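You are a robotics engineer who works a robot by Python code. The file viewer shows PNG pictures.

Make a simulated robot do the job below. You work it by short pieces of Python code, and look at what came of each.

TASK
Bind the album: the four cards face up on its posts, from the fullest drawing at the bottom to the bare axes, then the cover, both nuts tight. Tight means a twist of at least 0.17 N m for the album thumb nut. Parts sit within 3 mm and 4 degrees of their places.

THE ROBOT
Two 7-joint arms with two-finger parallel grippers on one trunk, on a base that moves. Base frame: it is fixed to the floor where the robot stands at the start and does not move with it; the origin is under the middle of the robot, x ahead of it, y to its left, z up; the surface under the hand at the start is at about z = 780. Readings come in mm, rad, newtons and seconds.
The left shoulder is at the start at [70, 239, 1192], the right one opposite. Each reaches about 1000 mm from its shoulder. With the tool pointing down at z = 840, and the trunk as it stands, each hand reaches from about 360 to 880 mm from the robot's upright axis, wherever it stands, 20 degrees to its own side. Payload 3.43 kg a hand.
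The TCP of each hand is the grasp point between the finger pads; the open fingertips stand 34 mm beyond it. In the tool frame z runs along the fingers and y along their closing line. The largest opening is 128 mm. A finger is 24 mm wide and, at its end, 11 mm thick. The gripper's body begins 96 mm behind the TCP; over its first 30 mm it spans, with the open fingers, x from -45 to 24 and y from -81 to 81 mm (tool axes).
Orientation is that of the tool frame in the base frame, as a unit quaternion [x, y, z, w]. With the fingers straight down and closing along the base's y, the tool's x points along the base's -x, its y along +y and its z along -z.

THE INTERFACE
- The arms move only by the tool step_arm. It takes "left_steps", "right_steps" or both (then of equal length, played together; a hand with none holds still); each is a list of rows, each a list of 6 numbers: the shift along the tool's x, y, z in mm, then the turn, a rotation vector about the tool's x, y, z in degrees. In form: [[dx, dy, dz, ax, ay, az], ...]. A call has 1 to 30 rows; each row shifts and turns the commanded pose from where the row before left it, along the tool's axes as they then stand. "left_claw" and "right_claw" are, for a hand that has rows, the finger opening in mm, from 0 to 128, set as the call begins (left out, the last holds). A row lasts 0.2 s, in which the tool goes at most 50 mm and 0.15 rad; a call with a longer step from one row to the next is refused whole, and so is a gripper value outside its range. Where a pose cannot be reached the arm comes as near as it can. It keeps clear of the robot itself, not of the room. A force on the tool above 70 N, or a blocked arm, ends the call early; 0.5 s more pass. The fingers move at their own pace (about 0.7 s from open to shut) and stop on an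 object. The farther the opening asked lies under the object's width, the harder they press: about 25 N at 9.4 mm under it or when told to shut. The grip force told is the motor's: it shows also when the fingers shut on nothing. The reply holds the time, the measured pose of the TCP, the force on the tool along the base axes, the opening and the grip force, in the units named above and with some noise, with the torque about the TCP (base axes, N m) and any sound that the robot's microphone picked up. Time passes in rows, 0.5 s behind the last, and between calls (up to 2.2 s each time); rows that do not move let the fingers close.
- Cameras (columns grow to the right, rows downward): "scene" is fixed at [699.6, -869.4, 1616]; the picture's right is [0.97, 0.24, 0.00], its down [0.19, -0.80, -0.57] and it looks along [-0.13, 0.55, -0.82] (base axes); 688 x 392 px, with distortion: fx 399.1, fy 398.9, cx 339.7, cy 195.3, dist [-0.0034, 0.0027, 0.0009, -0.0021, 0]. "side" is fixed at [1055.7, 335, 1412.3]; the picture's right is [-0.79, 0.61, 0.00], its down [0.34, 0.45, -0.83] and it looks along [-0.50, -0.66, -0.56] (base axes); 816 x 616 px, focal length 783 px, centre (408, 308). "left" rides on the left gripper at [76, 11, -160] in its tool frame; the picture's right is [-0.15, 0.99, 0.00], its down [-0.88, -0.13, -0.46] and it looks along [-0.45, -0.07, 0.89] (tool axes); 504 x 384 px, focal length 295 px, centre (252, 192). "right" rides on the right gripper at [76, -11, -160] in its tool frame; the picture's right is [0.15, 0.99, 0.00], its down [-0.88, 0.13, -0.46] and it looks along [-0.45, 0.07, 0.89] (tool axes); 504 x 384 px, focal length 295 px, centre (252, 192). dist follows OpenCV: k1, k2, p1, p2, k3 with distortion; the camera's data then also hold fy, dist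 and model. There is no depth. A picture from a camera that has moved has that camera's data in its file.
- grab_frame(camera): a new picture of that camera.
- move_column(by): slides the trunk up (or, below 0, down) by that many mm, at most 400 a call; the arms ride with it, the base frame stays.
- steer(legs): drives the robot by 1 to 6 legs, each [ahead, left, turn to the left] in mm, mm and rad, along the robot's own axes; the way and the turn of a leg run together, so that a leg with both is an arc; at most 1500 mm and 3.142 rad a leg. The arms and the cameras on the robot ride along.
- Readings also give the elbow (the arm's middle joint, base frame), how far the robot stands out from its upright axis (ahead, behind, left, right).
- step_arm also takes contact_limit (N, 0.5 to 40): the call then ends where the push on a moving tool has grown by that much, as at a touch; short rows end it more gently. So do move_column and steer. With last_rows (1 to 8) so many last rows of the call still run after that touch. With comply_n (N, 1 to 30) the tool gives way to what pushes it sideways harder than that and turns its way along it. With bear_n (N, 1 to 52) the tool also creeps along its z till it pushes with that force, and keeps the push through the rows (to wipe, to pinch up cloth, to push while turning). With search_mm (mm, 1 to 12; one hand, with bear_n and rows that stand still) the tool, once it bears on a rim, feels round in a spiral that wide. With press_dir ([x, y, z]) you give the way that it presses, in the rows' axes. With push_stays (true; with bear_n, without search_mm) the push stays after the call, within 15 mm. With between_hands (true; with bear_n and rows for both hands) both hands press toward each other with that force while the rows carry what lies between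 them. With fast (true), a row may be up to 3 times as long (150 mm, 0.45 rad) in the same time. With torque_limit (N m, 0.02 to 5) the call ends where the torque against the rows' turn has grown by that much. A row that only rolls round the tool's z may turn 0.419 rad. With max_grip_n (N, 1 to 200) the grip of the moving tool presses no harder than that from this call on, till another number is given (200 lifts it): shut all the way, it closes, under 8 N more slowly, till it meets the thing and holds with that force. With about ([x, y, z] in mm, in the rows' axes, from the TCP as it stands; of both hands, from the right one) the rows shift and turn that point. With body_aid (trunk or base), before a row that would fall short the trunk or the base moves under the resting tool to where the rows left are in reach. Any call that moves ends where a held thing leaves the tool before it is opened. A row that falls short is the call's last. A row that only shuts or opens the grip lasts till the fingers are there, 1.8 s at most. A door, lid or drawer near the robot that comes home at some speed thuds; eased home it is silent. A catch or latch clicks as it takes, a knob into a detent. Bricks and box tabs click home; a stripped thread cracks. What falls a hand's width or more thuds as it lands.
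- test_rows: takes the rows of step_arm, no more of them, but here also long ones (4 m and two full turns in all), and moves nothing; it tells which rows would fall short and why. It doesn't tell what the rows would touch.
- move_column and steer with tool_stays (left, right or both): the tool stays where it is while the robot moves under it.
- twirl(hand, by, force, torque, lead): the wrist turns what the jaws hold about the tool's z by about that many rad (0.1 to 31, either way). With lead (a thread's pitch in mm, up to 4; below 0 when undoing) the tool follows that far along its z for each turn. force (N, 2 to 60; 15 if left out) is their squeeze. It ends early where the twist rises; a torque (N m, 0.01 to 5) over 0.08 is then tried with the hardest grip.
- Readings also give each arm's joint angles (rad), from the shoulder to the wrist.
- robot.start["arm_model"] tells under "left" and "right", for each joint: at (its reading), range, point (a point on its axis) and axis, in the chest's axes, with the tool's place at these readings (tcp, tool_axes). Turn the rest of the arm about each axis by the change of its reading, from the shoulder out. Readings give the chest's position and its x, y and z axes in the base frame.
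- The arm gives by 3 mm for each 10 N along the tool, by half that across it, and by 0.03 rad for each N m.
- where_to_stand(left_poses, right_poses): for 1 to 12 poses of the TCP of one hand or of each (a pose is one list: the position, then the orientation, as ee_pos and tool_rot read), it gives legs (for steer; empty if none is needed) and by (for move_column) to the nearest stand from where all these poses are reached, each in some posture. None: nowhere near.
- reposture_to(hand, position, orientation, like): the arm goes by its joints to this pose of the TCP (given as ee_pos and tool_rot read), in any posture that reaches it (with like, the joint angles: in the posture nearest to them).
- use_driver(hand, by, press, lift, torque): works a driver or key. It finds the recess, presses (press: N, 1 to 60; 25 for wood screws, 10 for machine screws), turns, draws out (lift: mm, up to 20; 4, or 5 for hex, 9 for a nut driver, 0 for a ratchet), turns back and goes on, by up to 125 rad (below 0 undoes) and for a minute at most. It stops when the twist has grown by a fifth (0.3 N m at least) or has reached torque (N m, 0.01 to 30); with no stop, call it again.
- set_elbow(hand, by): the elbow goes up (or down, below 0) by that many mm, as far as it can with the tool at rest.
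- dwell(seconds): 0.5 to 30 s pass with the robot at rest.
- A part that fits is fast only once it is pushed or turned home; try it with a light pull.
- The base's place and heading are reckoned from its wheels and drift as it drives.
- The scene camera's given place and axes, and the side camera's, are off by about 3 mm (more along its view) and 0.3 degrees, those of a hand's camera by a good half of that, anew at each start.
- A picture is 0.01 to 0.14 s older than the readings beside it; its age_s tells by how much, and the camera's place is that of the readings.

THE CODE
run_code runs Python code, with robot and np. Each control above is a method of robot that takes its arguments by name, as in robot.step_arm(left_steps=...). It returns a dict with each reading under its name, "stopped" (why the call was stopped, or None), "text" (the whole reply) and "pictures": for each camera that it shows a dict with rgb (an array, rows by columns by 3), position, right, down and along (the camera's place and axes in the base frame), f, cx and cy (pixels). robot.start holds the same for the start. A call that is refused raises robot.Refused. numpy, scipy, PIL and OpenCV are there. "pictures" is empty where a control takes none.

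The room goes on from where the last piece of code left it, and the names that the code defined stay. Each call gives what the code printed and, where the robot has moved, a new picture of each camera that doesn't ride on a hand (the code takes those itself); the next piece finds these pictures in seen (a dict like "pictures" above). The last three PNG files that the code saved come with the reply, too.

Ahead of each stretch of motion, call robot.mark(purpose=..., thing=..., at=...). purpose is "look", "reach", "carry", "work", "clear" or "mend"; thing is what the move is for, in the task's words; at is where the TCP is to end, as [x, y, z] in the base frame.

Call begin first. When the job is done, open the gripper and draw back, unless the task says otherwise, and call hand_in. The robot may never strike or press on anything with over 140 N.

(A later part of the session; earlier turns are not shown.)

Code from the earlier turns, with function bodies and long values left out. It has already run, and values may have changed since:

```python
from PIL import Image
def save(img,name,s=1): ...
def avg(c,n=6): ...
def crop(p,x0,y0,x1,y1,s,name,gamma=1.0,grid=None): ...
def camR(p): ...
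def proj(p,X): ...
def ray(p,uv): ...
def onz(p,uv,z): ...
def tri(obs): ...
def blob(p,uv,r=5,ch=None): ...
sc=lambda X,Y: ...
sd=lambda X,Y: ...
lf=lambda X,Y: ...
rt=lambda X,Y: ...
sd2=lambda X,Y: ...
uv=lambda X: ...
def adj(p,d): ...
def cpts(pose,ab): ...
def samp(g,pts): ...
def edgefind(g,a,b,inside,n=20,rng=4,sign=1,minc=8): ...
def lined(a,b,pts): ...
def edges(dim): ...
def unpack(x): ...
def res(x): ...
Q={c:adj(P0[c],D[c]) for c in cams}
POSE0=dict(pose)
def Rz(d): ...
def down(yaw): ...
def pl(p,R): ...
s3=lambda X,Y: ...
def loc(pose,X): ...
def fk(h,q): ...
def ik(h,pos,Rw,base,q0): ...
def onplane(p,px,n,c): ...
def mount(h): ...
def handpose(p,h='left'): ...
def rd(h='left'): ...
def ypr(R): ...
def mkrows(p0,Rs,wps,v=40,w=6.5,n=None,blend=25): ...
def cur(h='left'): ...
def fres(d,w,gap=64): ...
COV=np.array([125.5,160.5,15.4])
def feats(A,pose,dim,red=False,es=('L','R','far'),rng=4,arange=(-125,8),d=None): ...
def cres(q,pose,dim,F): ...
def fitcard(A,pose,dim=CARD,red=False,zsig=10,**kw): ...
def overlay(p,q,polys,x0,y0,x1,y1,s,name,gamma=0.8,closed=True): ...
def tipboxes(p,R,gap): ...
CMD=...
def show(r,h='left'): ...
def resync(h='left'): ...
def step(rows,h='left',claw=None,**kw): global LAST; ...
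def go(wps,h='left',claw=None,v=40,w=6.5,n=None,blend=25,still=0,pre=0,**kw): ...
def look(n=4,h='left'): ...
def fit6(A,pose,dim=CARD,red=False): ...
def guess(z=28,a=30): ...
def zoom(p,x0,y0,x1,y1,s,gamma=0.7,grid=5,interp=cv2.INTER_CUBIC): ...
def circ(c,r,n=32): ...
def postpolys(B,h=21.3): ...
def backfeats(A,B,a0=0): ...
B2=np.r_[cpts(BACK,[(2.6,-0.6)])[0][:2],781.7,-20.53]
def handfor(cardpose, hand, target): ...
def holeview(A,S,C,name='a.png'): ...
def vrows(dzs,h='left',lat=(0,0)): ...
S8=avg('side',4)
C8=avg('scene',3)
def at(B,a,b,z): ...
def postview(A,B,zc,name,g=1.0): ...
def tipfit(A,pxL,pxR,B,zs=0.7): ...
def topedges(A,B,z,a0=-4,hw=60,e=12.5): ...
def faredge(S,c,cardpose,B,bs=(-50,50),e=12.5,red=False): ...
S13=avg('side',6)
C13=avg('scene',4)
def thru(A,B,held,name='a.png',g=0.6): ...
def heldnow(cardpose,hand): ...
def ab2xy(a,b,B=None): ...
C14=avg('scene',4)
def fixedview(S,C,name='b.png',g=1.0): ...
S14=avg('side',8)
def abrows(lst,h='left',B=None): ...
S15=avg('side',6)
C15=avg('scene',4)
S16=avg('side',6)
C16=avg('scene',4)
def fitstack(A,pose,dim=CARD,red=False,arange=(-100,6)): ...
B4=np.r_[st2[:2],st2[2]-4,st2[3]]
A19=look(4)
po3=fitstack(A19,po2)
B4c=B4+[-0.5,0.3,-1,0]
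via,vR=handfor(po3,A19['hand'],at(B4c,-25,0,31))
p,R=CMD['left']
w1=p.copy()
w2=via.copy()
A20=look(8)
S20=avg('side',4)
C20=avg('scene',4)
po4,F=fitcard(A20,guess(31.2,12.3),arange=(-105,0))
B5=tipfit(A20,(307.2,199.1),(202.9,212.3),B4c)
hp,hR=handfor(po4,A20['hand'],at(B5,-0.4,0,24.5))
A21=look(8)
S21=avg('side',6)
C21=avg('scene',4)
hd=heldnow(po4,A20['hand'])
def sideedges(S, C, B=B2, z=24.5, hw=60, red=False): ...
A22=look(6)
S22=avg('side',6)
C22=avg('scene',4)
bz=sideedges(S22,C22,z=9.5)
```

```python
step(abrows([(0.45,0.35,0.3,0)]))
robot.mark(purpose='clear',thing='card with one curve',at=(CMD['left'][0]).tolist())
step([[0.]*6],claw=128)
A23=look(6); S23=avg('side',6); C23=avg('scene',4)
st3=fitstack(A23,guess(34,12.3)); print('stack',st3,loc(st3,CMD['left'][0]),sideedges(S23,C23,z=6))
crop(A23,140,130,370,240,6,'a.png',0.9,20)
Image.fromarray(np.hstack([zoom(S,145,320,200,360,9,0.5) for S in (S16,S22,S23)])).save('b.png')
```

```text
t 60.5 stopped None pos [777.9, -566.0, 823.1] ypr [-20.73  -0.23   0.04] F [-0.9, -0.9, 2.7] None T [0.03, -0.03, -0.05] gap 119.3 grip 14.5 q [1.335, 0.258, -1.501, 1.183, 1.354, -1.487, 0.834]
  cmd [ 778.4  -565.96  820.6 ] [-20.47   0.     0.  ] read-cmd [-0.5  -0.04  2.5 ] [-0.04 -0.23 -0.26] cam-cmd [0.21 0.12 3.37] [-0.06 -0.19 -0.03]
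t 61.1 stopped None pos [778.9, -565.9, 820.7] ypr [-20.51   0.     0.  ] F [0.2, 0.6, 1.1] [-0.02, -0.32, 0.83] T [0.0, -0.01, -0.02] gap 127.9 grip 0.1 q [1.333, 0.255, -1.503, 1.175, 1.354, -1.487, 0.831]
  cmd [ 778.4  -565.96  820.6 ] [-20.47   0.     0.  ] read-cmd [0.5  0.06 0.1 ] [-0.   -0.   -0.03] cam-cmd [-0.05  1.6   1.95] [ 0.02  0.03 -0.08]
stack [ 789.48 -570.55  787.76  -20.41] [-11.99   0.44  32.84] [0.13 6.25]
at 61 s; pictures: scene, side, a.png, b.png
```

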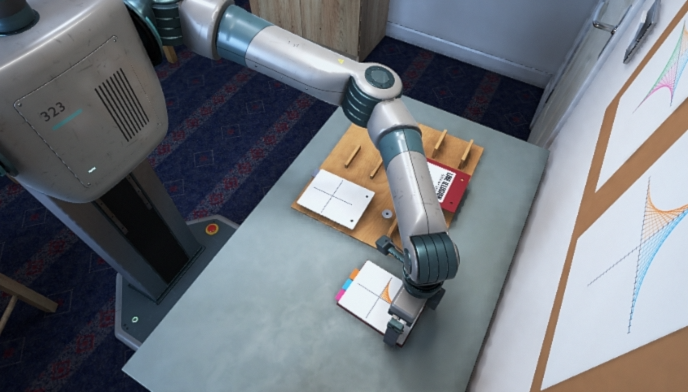

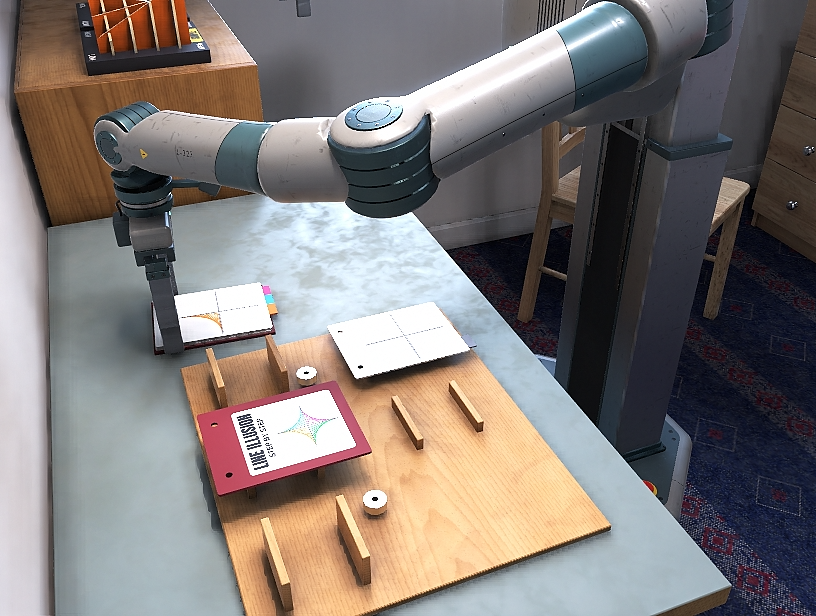

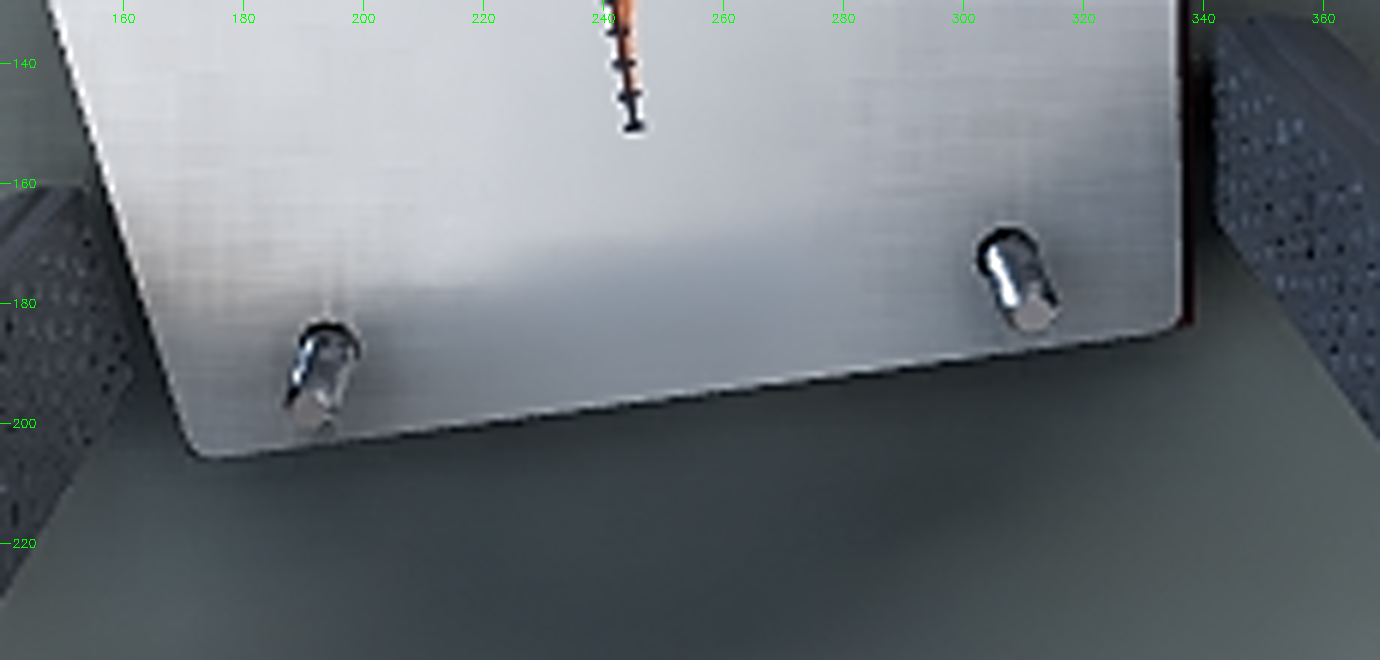

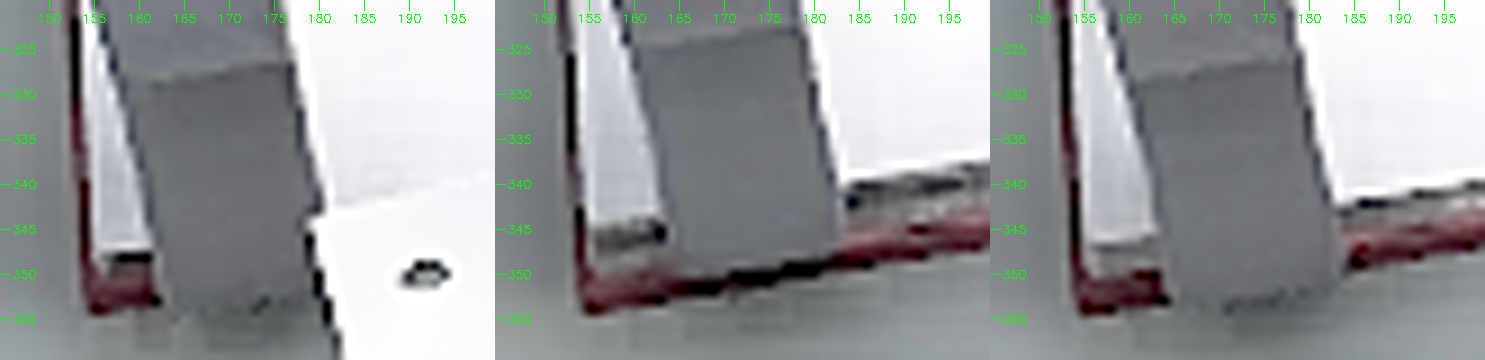

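```python
B6=np.r_[st3[:2],st3[2]-6,-20.55]
AX=POSE0['ax']+[2.3,6,-4.4,0]
p,R=CMD['left']
hov=cpts(AX,[(-12,0,34+10)])[0]
robot.mark(purpose='reach',thing='card with the bare axes',at=cpts(AX,[(-12,0,31)])[0].tolist())
w1=p.copy(); w1[2]=884; w2=hov.copy(); w2[2]=884
go([(w1,R),(w2,down(AX[3])),(hov,down(AX[3]))],v=36,blend=26,still=2)
A24=look(4); S24=avg('side',6); C24=avg('scene',6)
pa,F=fitcard(A24,AX,arange=(-105,8)); pa=fitstack(A24,pa); l=loc(pa,CMD['left'][0]); print(pa,l)
crop(A24,0,0,504,300,2,'a.png',0.8,20)
if np.linalg.norm(l-[-12,0,44])<4:
    tgt=cpts(pa,[(-12,0,30.5)])[0]
    go([(tgt,down(pa[3]-0.1))],v=7,still=1)
    A25=look(4)
    pa2=fitstack(A25,pa); l=loc(pa2,CMD['left'][0]); print(pa2,l)
    if abs(l[1])<2 and 29<l[2]<32.1:
        step([[0.]*6],claw=0,max_grip_n=18)
        A26=look(4); pa3=fitstack(A26,pa2); print(pa3,loc(pa3,CMD['left'][0]))
        crop(A26,0,0,504,300,2,'b.png',0.8,20)
```

```text
t 64.3 stopped None pos [620.4, -339.2, 847.4] ypr [-15.51  -0.36  -0.07] F [0.4, -0.1, 0.7] [0.2, -0.29, -0.37] T [0.02, 0.0, 0.02] gap 127.9 grip 0.0 q [1.278, 0.887, -1.501, 2.115, 1.323, -1.527, 1.223]
  cmd [ 620.34 -339.45  847.09] [-15.3   0.    0. ] read-cmd [0.06 0.25 0.31] [-0.16 -0.33 -0.22] cam-cmd [1.29 1.4  1.26] [-0.13 -0.31 -0.36]
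    L 22 60.01 0.1;    R 25 -60.05 0.08;    far 25 12.58 0.06;[array([-0.08, 39.71]), array([ -0.05, -39.89])]
[ 630.14 -343.13  802.59  -14.96] [-10.42   1.02  44.5 ]
t 65.6 stopped None pos [619.3, -339.2, 833.9] ypr [-15.06  -0.23   0.03] F [0.2, 0.1, -0.3] None T [0.0, 0.0, 0.03] gap 127.9 grip 0.1 q [1.253, 0.883, -1.51, 2.107, 1.297, -1.513, 1.232]
  cmd [ 618.55 -340.03  833.09] [-15.06   0.     0.  ] read-cmd [0.75 0.83 0.81] [-0.03 -0.23 -0.  ] cam-cmd [0.37 0.86 1.24] [ 0.03 -0.13 -0.01]
[ 630.34 -343.36  802.87  -15.25] [-12.25   0.11  30.22]
t 67.3 stopped None pos [619.4, -339.1, 833.9] ypr [-15.06  -0.11   0.02] F [0.4, 0.5, 1.5] [0.0, 0.12, 0.55] T [-0.07, 0.02, 0.01] gap 119.3 grip 15.3 q [1.253, 0.881, -1.51, 2.105, 1.299, -1.513, 1.23]
  cmd [ 618.55 -340.03  833.09] [-15.06   0.     0.  ] read-cmd [0.85 0.93 0.81] [-0.02 -0.11 -0.  ] cam-cmd [-0.08  0.79  1.67] [ 0.04 -0.07 -0.01]
[ 630.21 -343.28  802.8   -15.17] [-12.11   0.08  30.29]
at 67 s; pictures: scene, side, a.png, b.png
```

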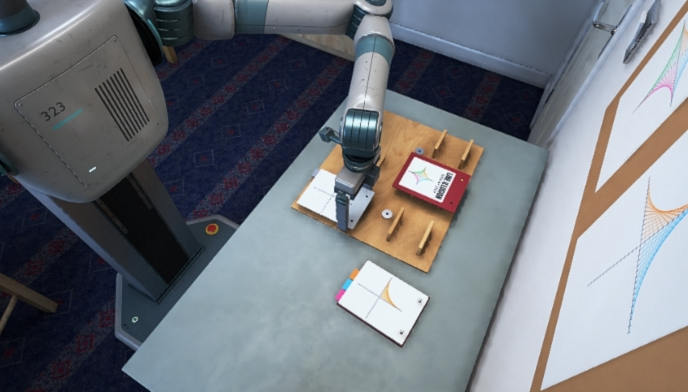

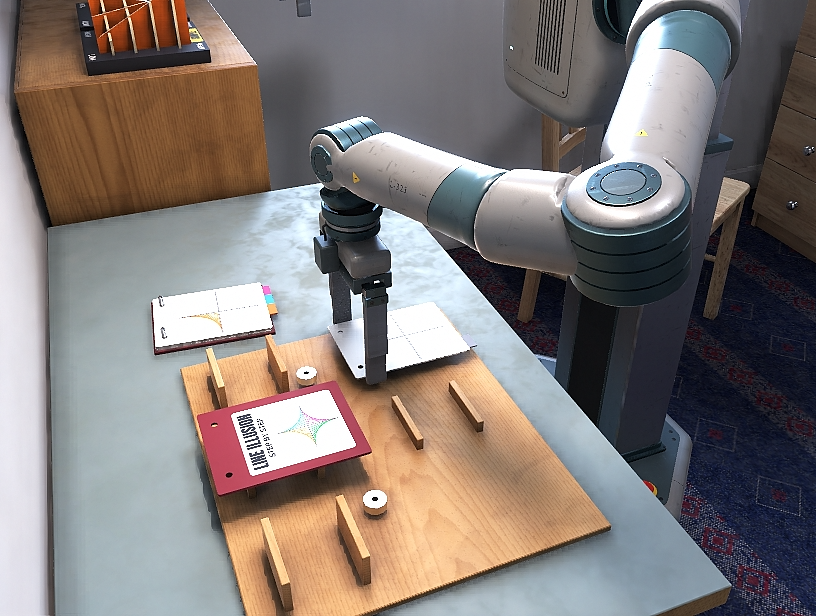

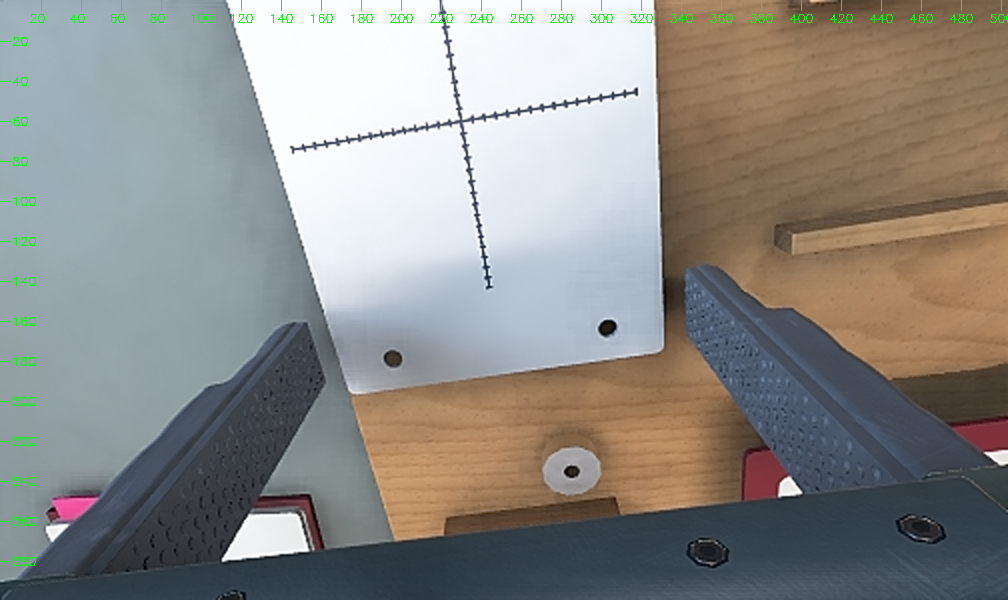

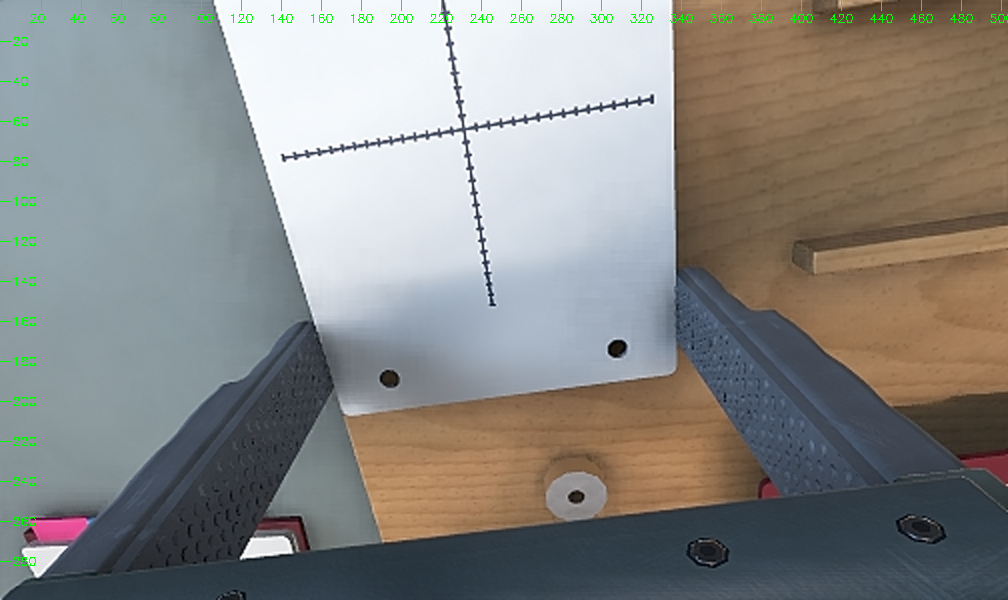

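```python
B6c=B6+[0,0,-0.5,0]
via,vR=handfor(pa3,A26['hand'],at(B6c,-25,0,31))
robot.mark(purpose='carry',thing='card with the bare axes',at=handfor(pa3,A26['hand'],at(B6c,0,0,12))[0].tolist())
p,R=CMD['left']
w1=p.copy(); w1[2]=882
w2=via.copy(); w2[2]=880
go([(w1,R),(w2,vR),(via,vR)],v=32,blend=24,still=2)
A27=look(8); S27=avg('side',4); C27=avg('scene',4)
pa4,F=fitcard(A27,guess(30.3,12.1),arange=(-105,0)); print(pa4,loc(pa4,CMD['left'][0]),F[1]); print(heldnow(pa3,A26['hand']))
postview(A27,B6c,6,'b.png')
topedges(A27,B6c,6,a0=3)
print('stack',faredge(S27,'side',at(B2,0,0,6),B2),faredge(C27,'scene',at(B2,0,0,6),B2,(-52,-30)))
print('held',faredge(S27,'side',pa4,B6c,(10,52)),faredge(C27,'scene',pa4,B6c,(-52,-30)),sideedges(S27,C27,z=31))
```

```text
t 70.4 stopped None pos [756.0, -556.4, 843.6] ypr [-20.73  -0.09   0.13] F [0.0, 0.4, -0.7] [0.3, -0.37, -0.32] T [-0.02, -0.04, -0.01] gap 119.3 grip 14.6 q [1.36, 0.309, -1.501, 1.323, 1.37, -1.525, 0.92]
  cmd [ 754.77 -557.46  842.56] [-20.43   0.     0.  ] read-cmd [1.23 1.06 1.04] [ 0.09 -0.13 -0.3 ] cam-cmd [ 0.36 -0.31  2.13] [ 0.14 -0.14 -0.3 ]
    L 16 60.08 0.1;    R 19 -60.0 0.04;    far 25 12.5 0.1;[array([-0.05, 39.86]), array([  0.01, -39.94])]
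[ 766.08 -561.82  812.18  -20.57] [-12.13   0.11  30.37] [(1, array([308.18, 173.91])), (-1, array([194.27, 189.07]))]
[ 766.08 -561.78  812.26  -20.55]
tips predicted L,R [[308.028941453726, 198.7212328240963], [203.94114436968533, 211.9896385450158]]
4 [('L', 60.37), ('R', -60.52), ('far', 13.2), ('far', 13.63)]
6 [('L', 59.92), ('R', -59.83), ('far', 12.02), ('far', 12.45)]
8 [('L', 59.47), ('R', -59.14), ('far', 10.85), ('far', 11.27)]
stack (20, np.float64(0.41), np.float64(0.12)) (20, np.float64(0.39), np.float64(0.09))
held (20, np.float64(0.78), np.float64(0.13)) (20, np.float64(0.38), np.float64(0.08)) [ 0.93 31.05]
at 70 s; pictures: scene, side, b.png
```

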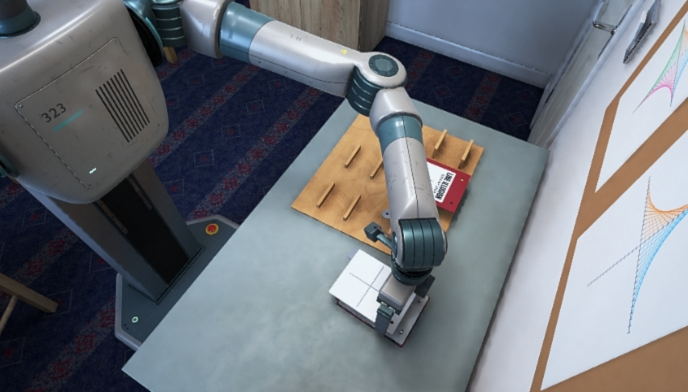

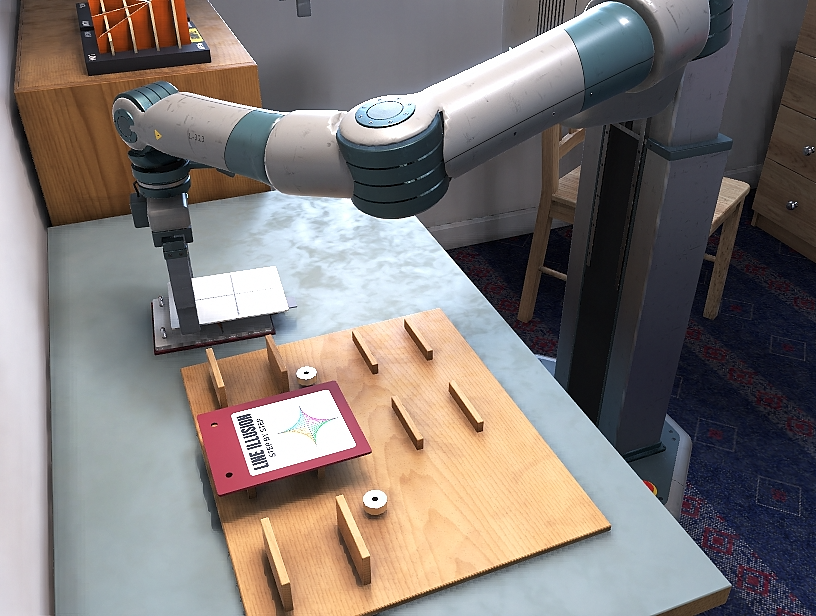

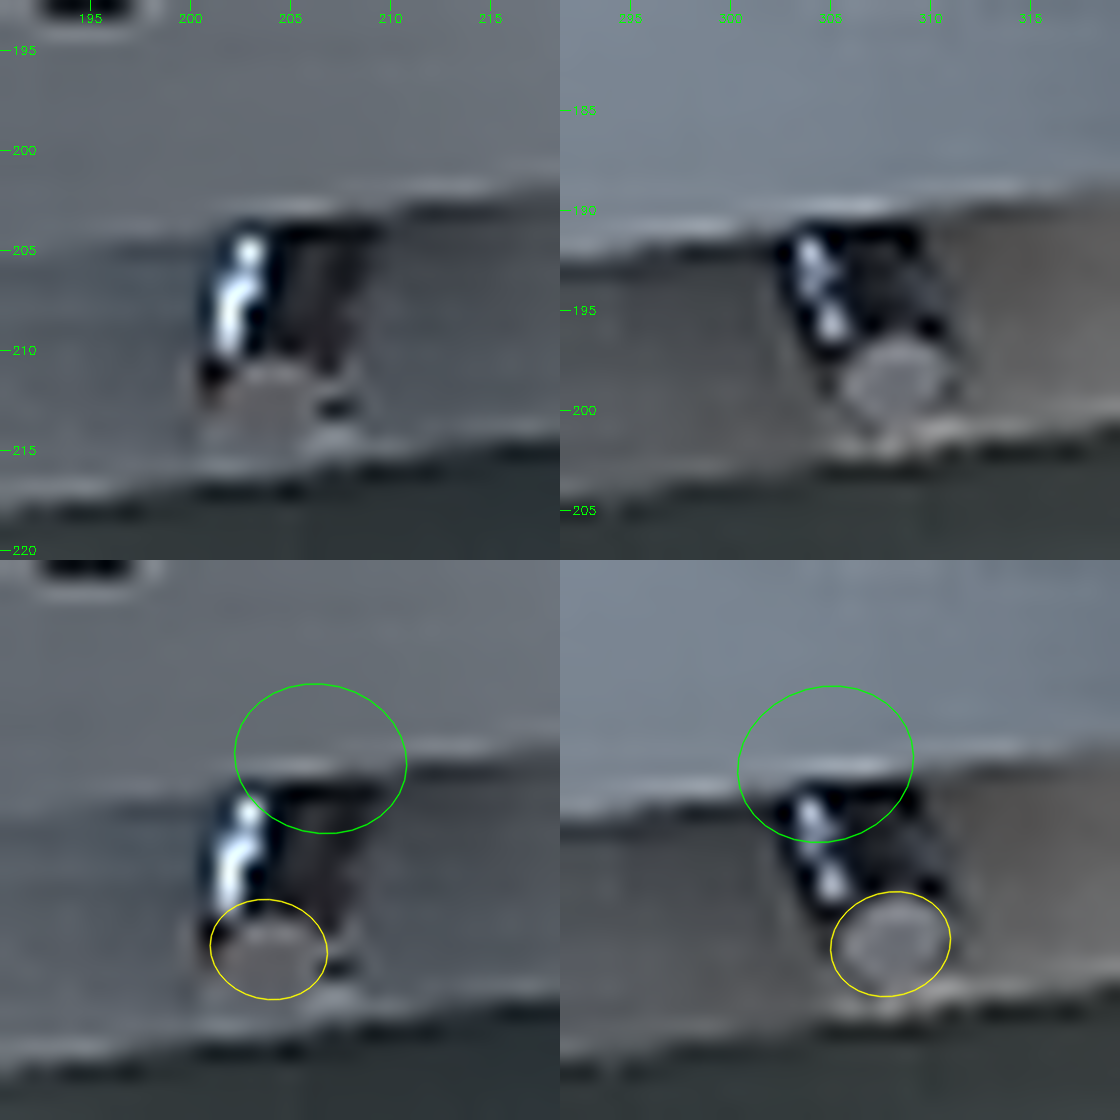

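```python
B7=tipfit(A27,(308.2,198.6),(204.0,212.5),B6c); print(B7,loc(B6c,B7[:3]))
hp,hR=handfor(pa4,A27['hand'],at(B7,0,0,24.5))
go([(hp+[0,0,4],hR),(hp,hR)],v=10,blend=4,still=1)
A28=look(8); S28=avg('side',6); C28=avg('scene',4)
hd=heldnow(pa4,A27['hand'])
thru(A28,np.r_[hd[:2],B7[2],hd[3]],hd)
bz=sideedges(S28,C28); print(bz,faredge(S28,'side',at(B2,0,0,bz[1]),B2,(10,52)),faredge(C28,'scene',at(B2,0,0,bz[1]),B2,(-52,-30)))
```

```text
[ 789.55 -570.51  781.5   -20.3 ] [0.04 0.06 0.24]
t 72.4 stopped None pos [780.4, -566.2, 835.5] ypr [-20.15  -0.25  -0.07] F [-0.2, -0.7, 0.4] None T [-0.02, -0.03, -0.02] gap 119.3 grip 14.3 q [1.356, 0.265, -1.492, 1.197, 1.368, -1.508, 0.845]
  cmd [ 778.21 -566.2   836.37] [-20.16   0.     0.  ] read-cmd [ 2.19 -0.   -0.87] [-0.15 -0.21  0.02] cam-cmd [ 1.38 -0.21  2.09] [-0.26 -0.17 -0.09]
[ 0.07 24.88] (20, np.float64(0.64), np.float64(0.13)) (20, np.float64(0.95), np.float64(0.07))
at 72 s; pictures: scene, side, a.png
```

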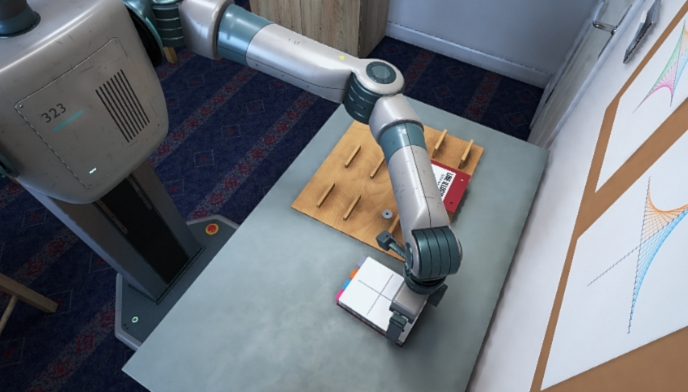

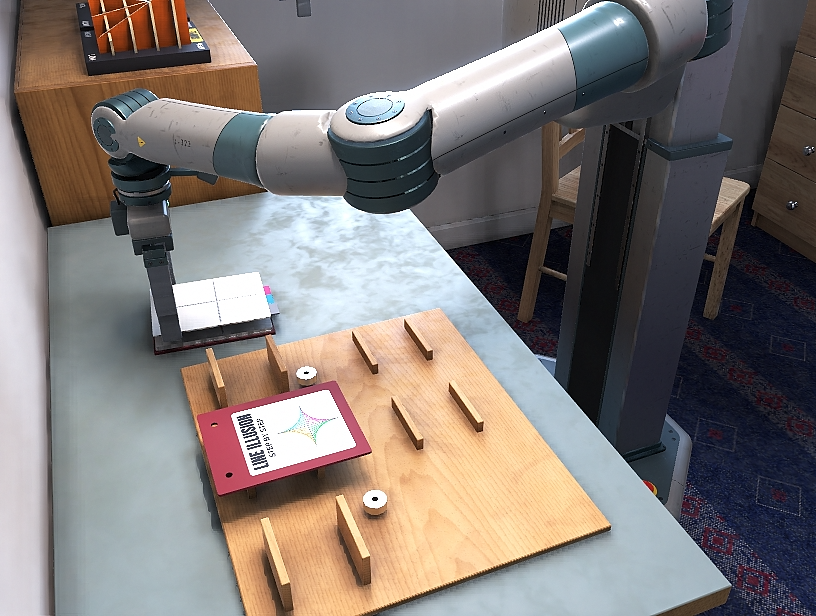

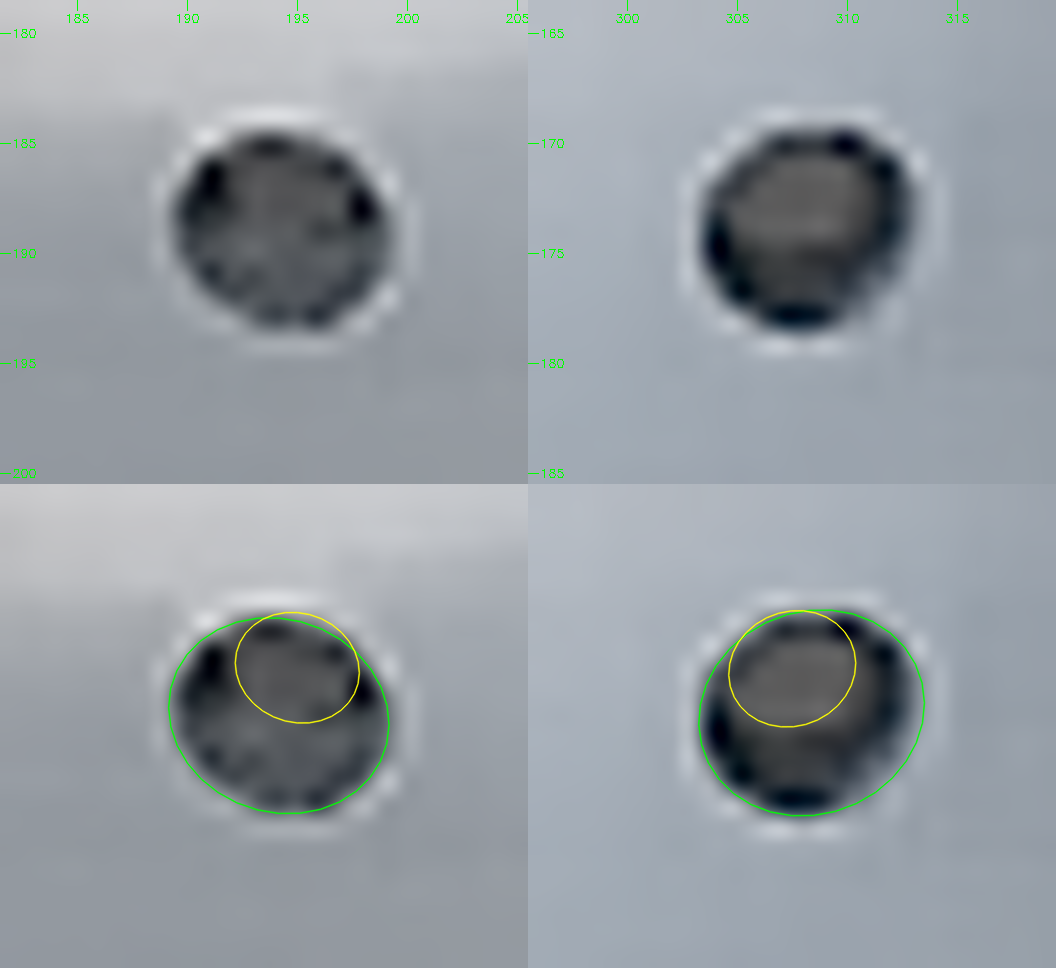

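```python
r=step(vrows([0.8,1.2,1.5,2,2.2,2,1.5,1],lat=ab2xy(0.1,0.15)),contact_limit=4)
A29=look(4); S29=avg('side',4); C29=avg('scene',4)
bz=sideedges(S29,C29,z=12.5); print(bz,faredge(S29,'side',at(B2,0,0,bz[1]),B2,(10,52)),faredge(C29,'scene',at(B2,0,0,bz[1]),B2,(-52,-30)))
crop(A29,140,140,370,240,6,'a.png',0.9,20)
if not r['stopped'] and bz[1]<14 and np.linalg.norm(r['left_contact_force'])<3:
    robot.mark(purpose='clear',thing='card with the bare axes',at=(CMD['left'][0]).tolist())
    step([[0.]*6],claw=128)
    A30=look(6); S30=avg('side',6); C30=avg('scene',4)
    st4=fitstack(A30,guess(34.5,12.1)); print('stack',st4,loc(st4,CMD['left'][0]),sideedges(S30,C30,z=8))
    crop(A30,140,130,370,240,6,'b.png',0.9,20)
    Image.fromarray(np.hstack([zoom(S,145,320,200,360,9,0.5) for S in (S23,S29,S30)])).save('c.png')
```

```text
t 74.4 stopped None pos [779.0, -566.0, 826.5] ypr [-20.15  -0.13  -0.09] F [-0.2, 0.0, -0.7] None T [0.01, 0.01, 0.01] gap 119.3 grip 14.9 q [1.347, 0.26, -1.511, 1.187, 1.368, -1.484, 0.843]
  cmd [ 778.36 -566.09  824.17] [-20.16   0.     0.  ] read-cmd [0.64 0.09 2.33] [-0.13 -0.09  0.02] cam-cmd [-0.25 -0.43  1.7 ] [-0.3  -0.06 -0.08]
[-0.97 14.12] (20, np.float64(-0.0), np.float64(0.13)) (20, np.float64(0.19), np.float64(0.06))
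at 74 s; pictures: scene, side, a.png
```

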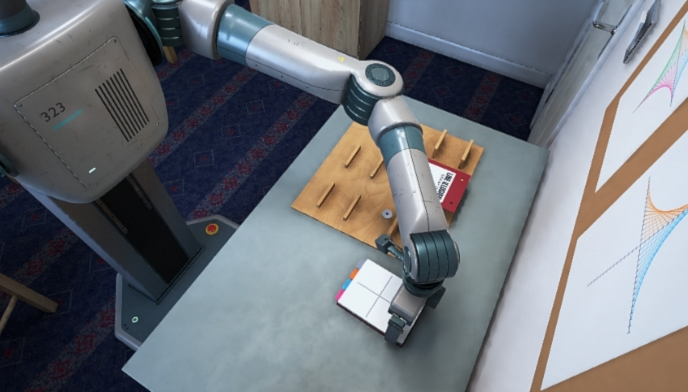

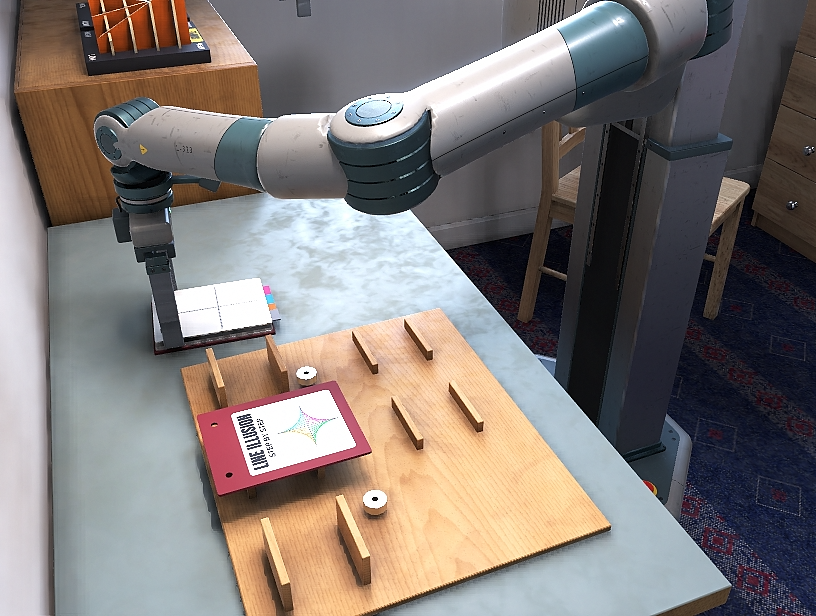

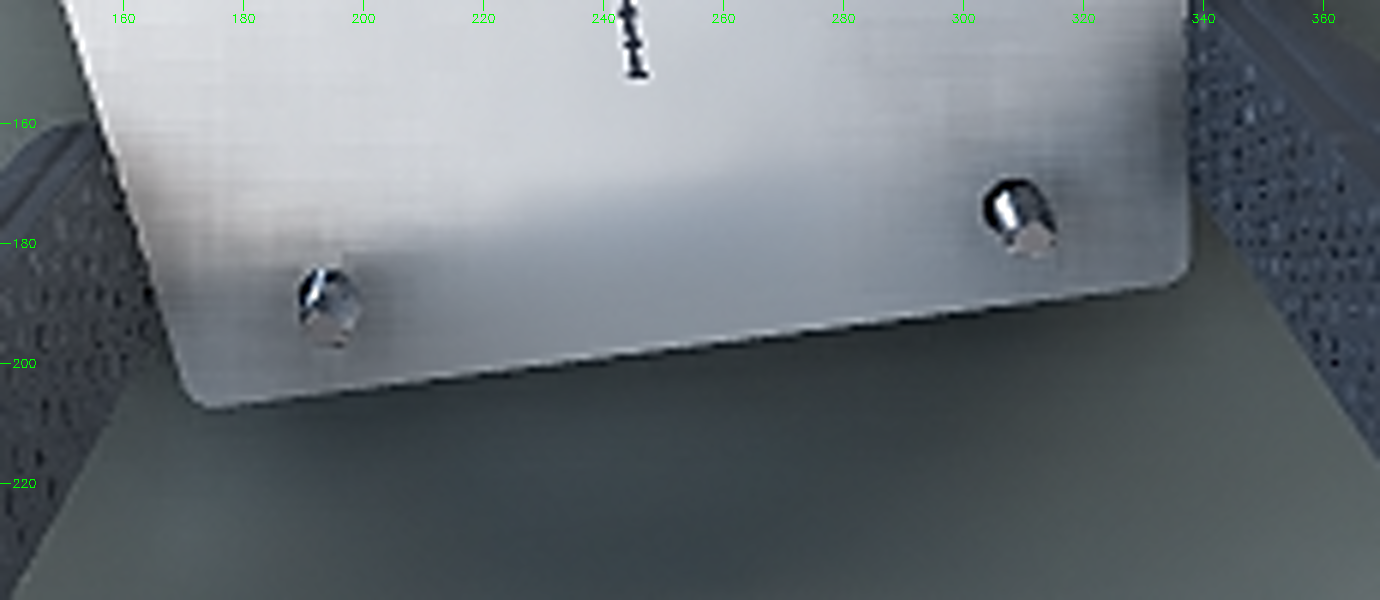

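```python
def where(z,n=4,red=False,hw=60,e=12.5):
    S=avg('side',n); C=avg('scene',n); bz=sideedges(S,C,z=z,red=red,hw=hw)
    a1=faredge(S,'side',at(B2,0,0,bz[1]),B2,(10,52),e,red)[1]; a2=faredge(C,'scene',at(B2,0,0,bz[1]),B2,(-52,-30),e,red)[1]
    print('aL,aR,b,z',a1,a2,bz); return np.array([(a1+a2)/2-0.75,bz[0]-0.1,bz[1]-0.25])
w=where(14)
step(abrows([(-0.8*w[0],-0.8*w[1],12.6-w[2],-0.1),(0,0,0,0)]))
w=where(13)
A29=look(6); hd=heldnow(pa4,A27['hand']); thru(A29,np.r_[hd[:2],hd[2]-w[2],hd[3]],hd,g=0.9)
```

```text
aL,aR,b,z -0.0 0.19 [-0.81 14.19]
t 74.9 stopped None pos [777.4, -565.1, 824.8] ypr [-20.15  -0.25  -0.07] F [-0.4, 0.9, 0.3] None T [0.02, 0.02, 0.0] gap 119.3 grip 15.4 q [1.346, 0.262, -1.513, 1.187, 1.368, -1.482, 0.841]
  cmd [ 779.11 -565.59  822.84] [-20.26   0.     0.  ] read-cmd [-1.71  0.49  1.96] [-0.15 -0.21  0.12] cam-cmd [ 0.26 -0.26  1.94] [-0.18 -0.13 -0.05]
aL,aR,b,z 0.25 0.38 [ 0.37 12.71]
at 75 s; pictures: scene, side, a.png
```

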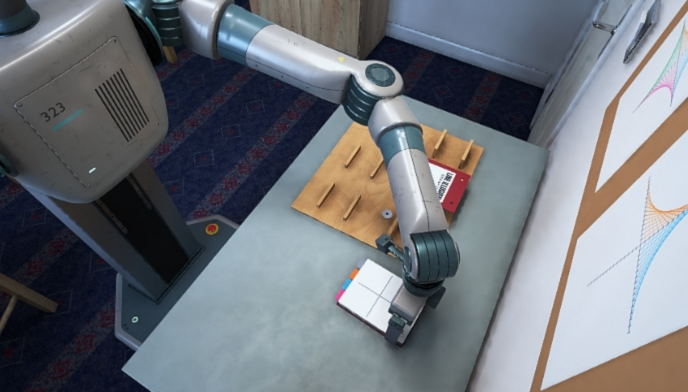

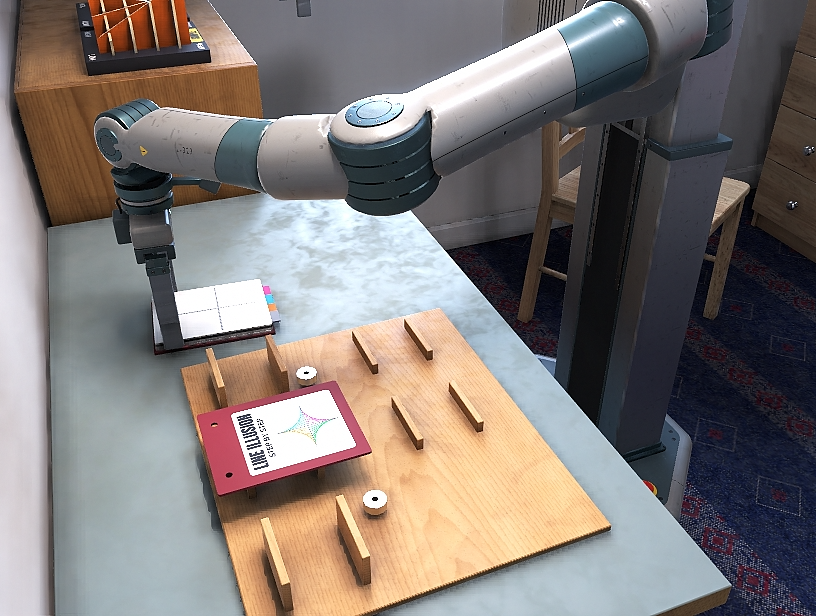

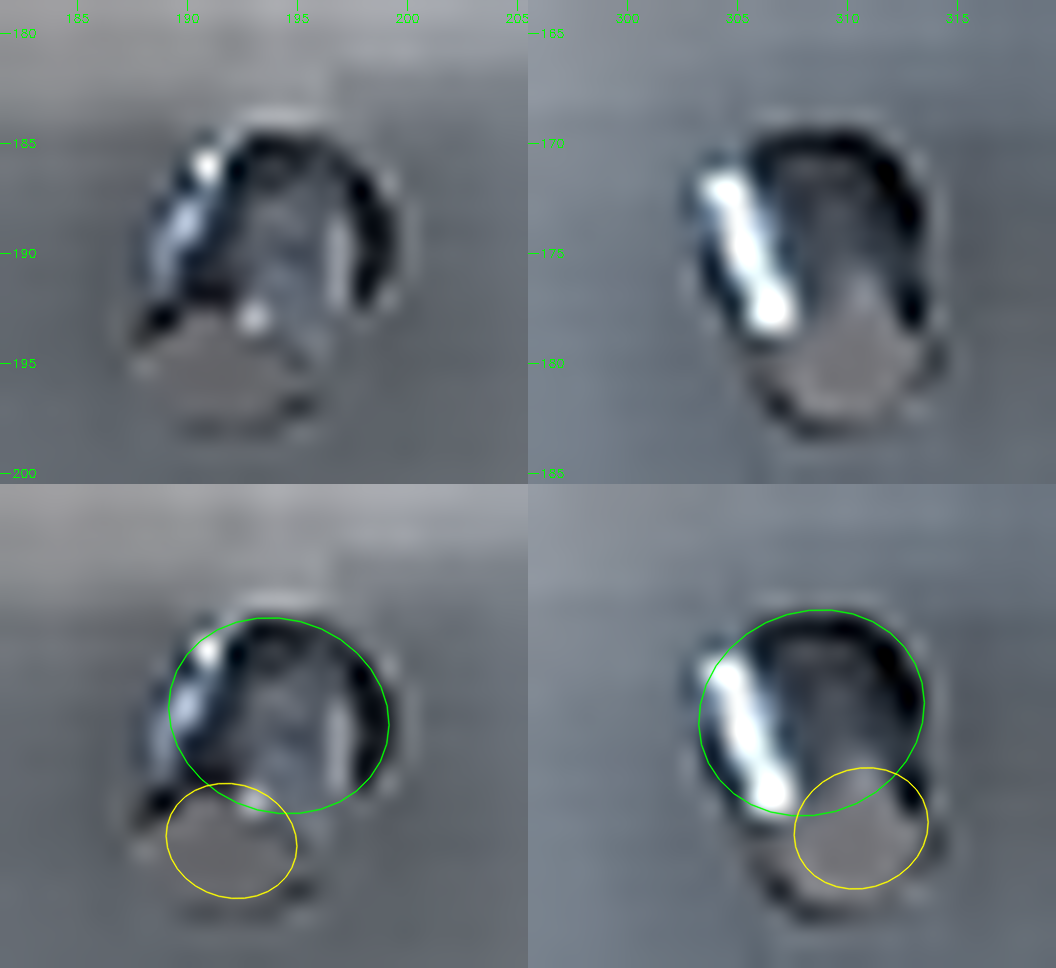

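```python
step(abrows([(0.45,-0.25,0,0),(0,0,0,0)]))
w=where(12.5)
robot.mark(purpose='clear',thing='card with the bare axes',at=(CMD['left'][0]).tolist())
step([[0.]*6],claw=128)
A30=look(6); S30=avg('side',6); C30=avg('scene',4)
st4=fitstack(A30,guess(34.5,12.1)); print('stack',st4,loc(st4,CMD['left'][0]),where(8))
crop(A30,140,130,370,240,6,'b.png',0.9,20)
Image.fromarray(np.hstack([zoom(S,145,320,200,360,9,0.5) for S in (S23,S29,S30)])).save('c.png')
```

```text
t 75.5 stopped None pos [779.5, -565.3, 825.1] ypr [-20.15  -0.13  -0.09] F [1.4, -0.8, -0.5] None T [-0.03, -0.06, -0.01] gap 119.3 grip 15.2 q [1.346, 0.262, -1.513, 1.183, 1.368, -1.48, 0.84]
  cmd [ 779.44 -565.99  822.84] [-20.26   0.     0.  ] read-cmd [0.06 0.69 2.26] [-0.13 -0.09  0.12] cam-cmd [0.57 0.19 1.58] [-0.22 -0.07  0.  ]
aL,aR,b,z 0.77 0.95 [ 0.56 12.33]
t 76.3 stopped None pos [779.8, -565.7, 825.0] ypr [-20.15  -0.13  -0.09] F [0.5, -0.6, -0.2] [0.25, -0.12, -0.1] T [0.03, -0.02, 0.0] gap 128.1 grip 0.1 q [1.346, 0.258, -1.513, 1.178, 1.368, -1.482, 0.838]
  cmd [ 779.44 -565.99  822.84] [-20.26   0.     0.  ] read-cmd [0.36 0.29 2.16] [-0.13 -0.09  0.12] cam-cmd [1.22 0.45 2.52] [-0.13 -0.06  0.1 ]
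aL,aR,b,z 0.58 0.58 [0.32 8.37]
stack [ 790.25 -570.23  788.61  -20.42] [-11.61   0.2   34.22] [-0.17  0.22  8.12]
at 76 s; pictures: scene, side, b.png, c.png
```

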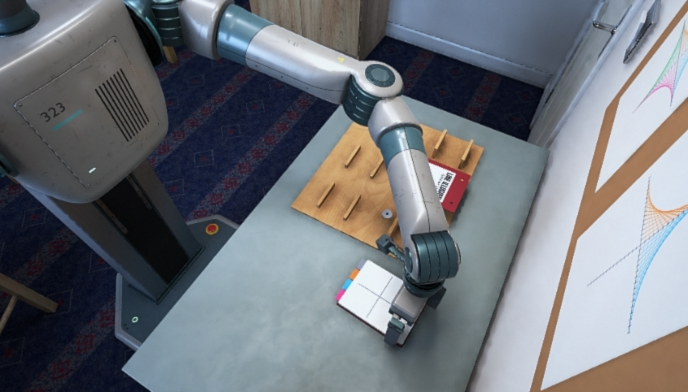

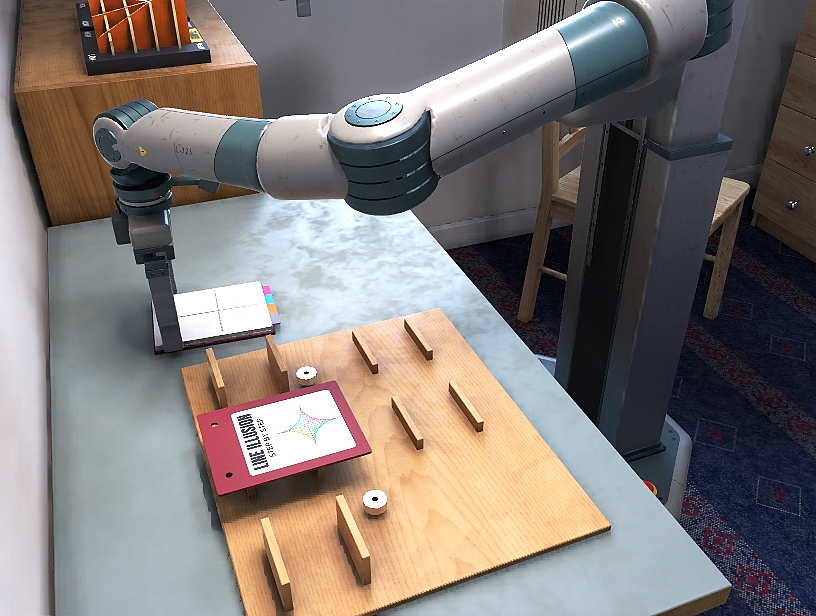

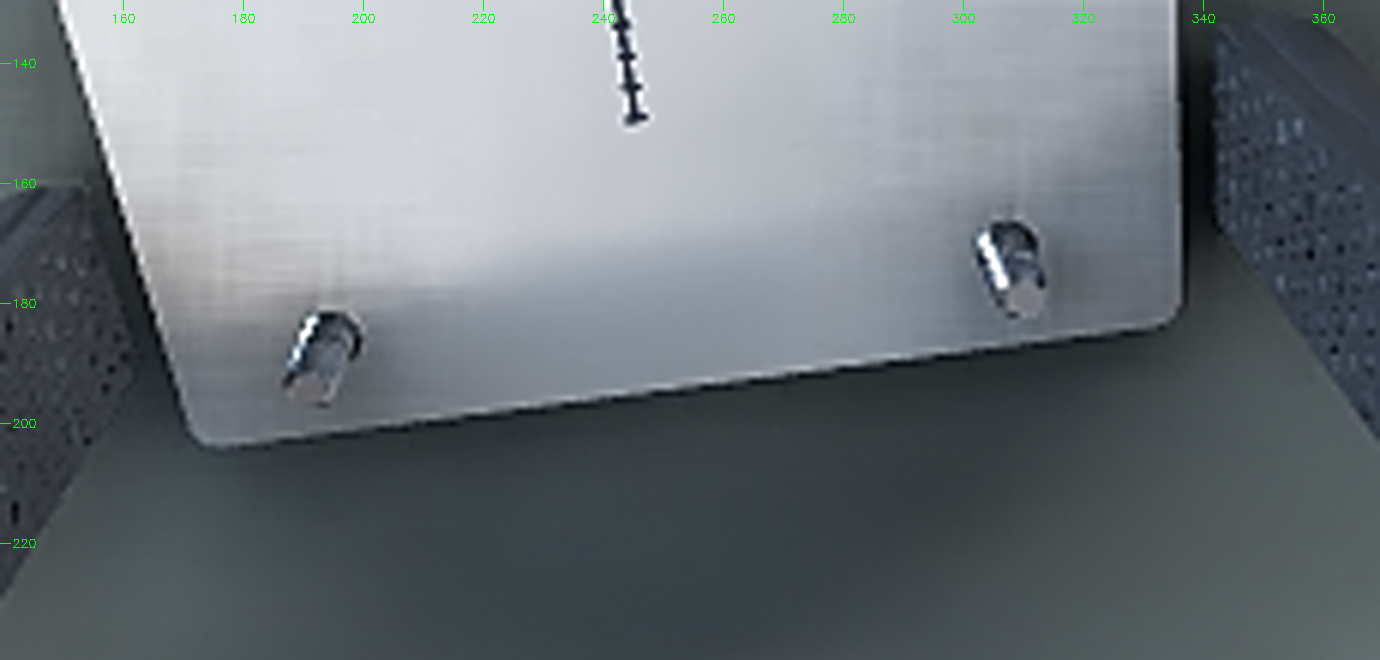

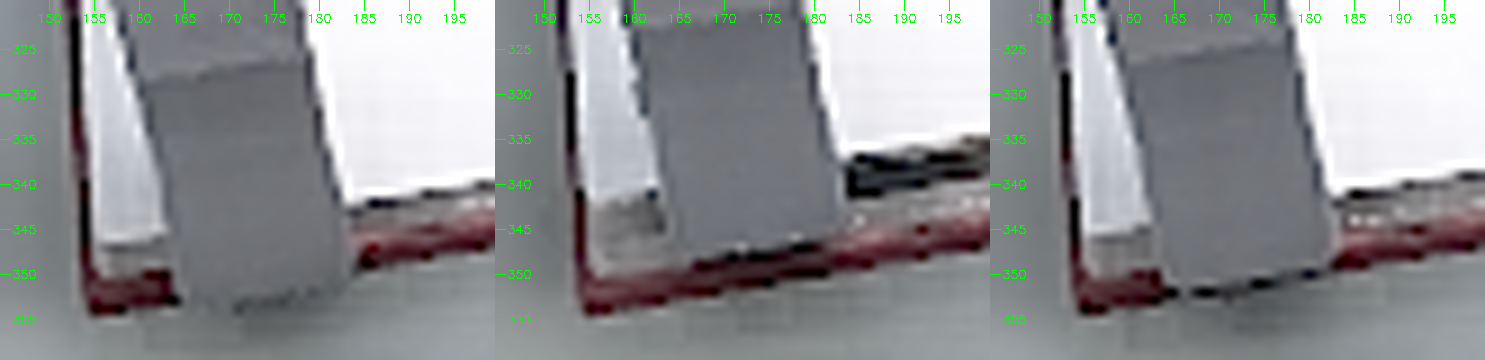

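```python
B8=np.r_[cpts(st4,[(0.1,-0.4)])[0][:2],st4[2]-8,-20.45]
CV=np.array([852.1,-252.6,827,-15.3])
p,R=CMD['left']
hov=cpts(CV,[(-22,0,36+8)])[0]
robot.mark(purpose='reach',thing='cover',at=cpts(CV,[(-22,0,30)])[0].tolist())
w1=p.copy(); w1[2]=886; w2=hov.copy(); w2[2]=886
go([(w1,R),(w2,down(CV[3])),(hov,down(CV[3]))],v=36,blend=24,still=2)
A31=look(8)
pc=fitstack(A31,CV,COV,red=True); print(pc,loc(pc,CMD['left'][0]))
pc1,F=fitcard(A31,pc,np.array([126,160.5,15.5]),red=True,arange=(-105,8)); print(pc1,loc(pc1,CMD['left'][0]))
crop(A31,90,0,400,230,4.5,'a.png',0.8,20)
Image.fromarray(np.hstack([zoom(A31,int(px[0])-12,int(px[1])-12,int(px[0])+12,int(px[1])+12,22) for sg,px in F[1][::-1]])).save('b.png')
```

```text
t 79.7 stopped None pos [831.0, -246.0, 873.5] ypr [-15.74  -0.03  -0.23] F [0.7, -0.9, -0.5] [0.78, -0.19, -0.25] T [-0.02, 0.0, 0.03] gap 128.1 grip 0.0 q [1.363, 0.846, -1.44, 1.4, 1.442, -1.515, 0.541]
  cmd [ 830.88 -246.79  871.  ] [-15.3   0.    0. ] read-cmd [0.12 0.79 2.5 ] [-0.23  0.03 -0.44] cam-cmd [1.42 0.07 1.97] [-0.27 -0.1  -0.44]
[ 851.32 -252.44  827.47  -14.88] [-21.2    0.21  43.53]
    L 19 63.0 0.05;    R 19 -63.0 0.07;    far 25 15.5 0.05;[array([ 0.03, 39.99]), array([ -0.19, -39.91])]
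[ 851.61 -252.55  826.64  -14.88] [-21.51   0.24  44.36]
at 80 s; pictures: scene, side, a.png, b.png
```

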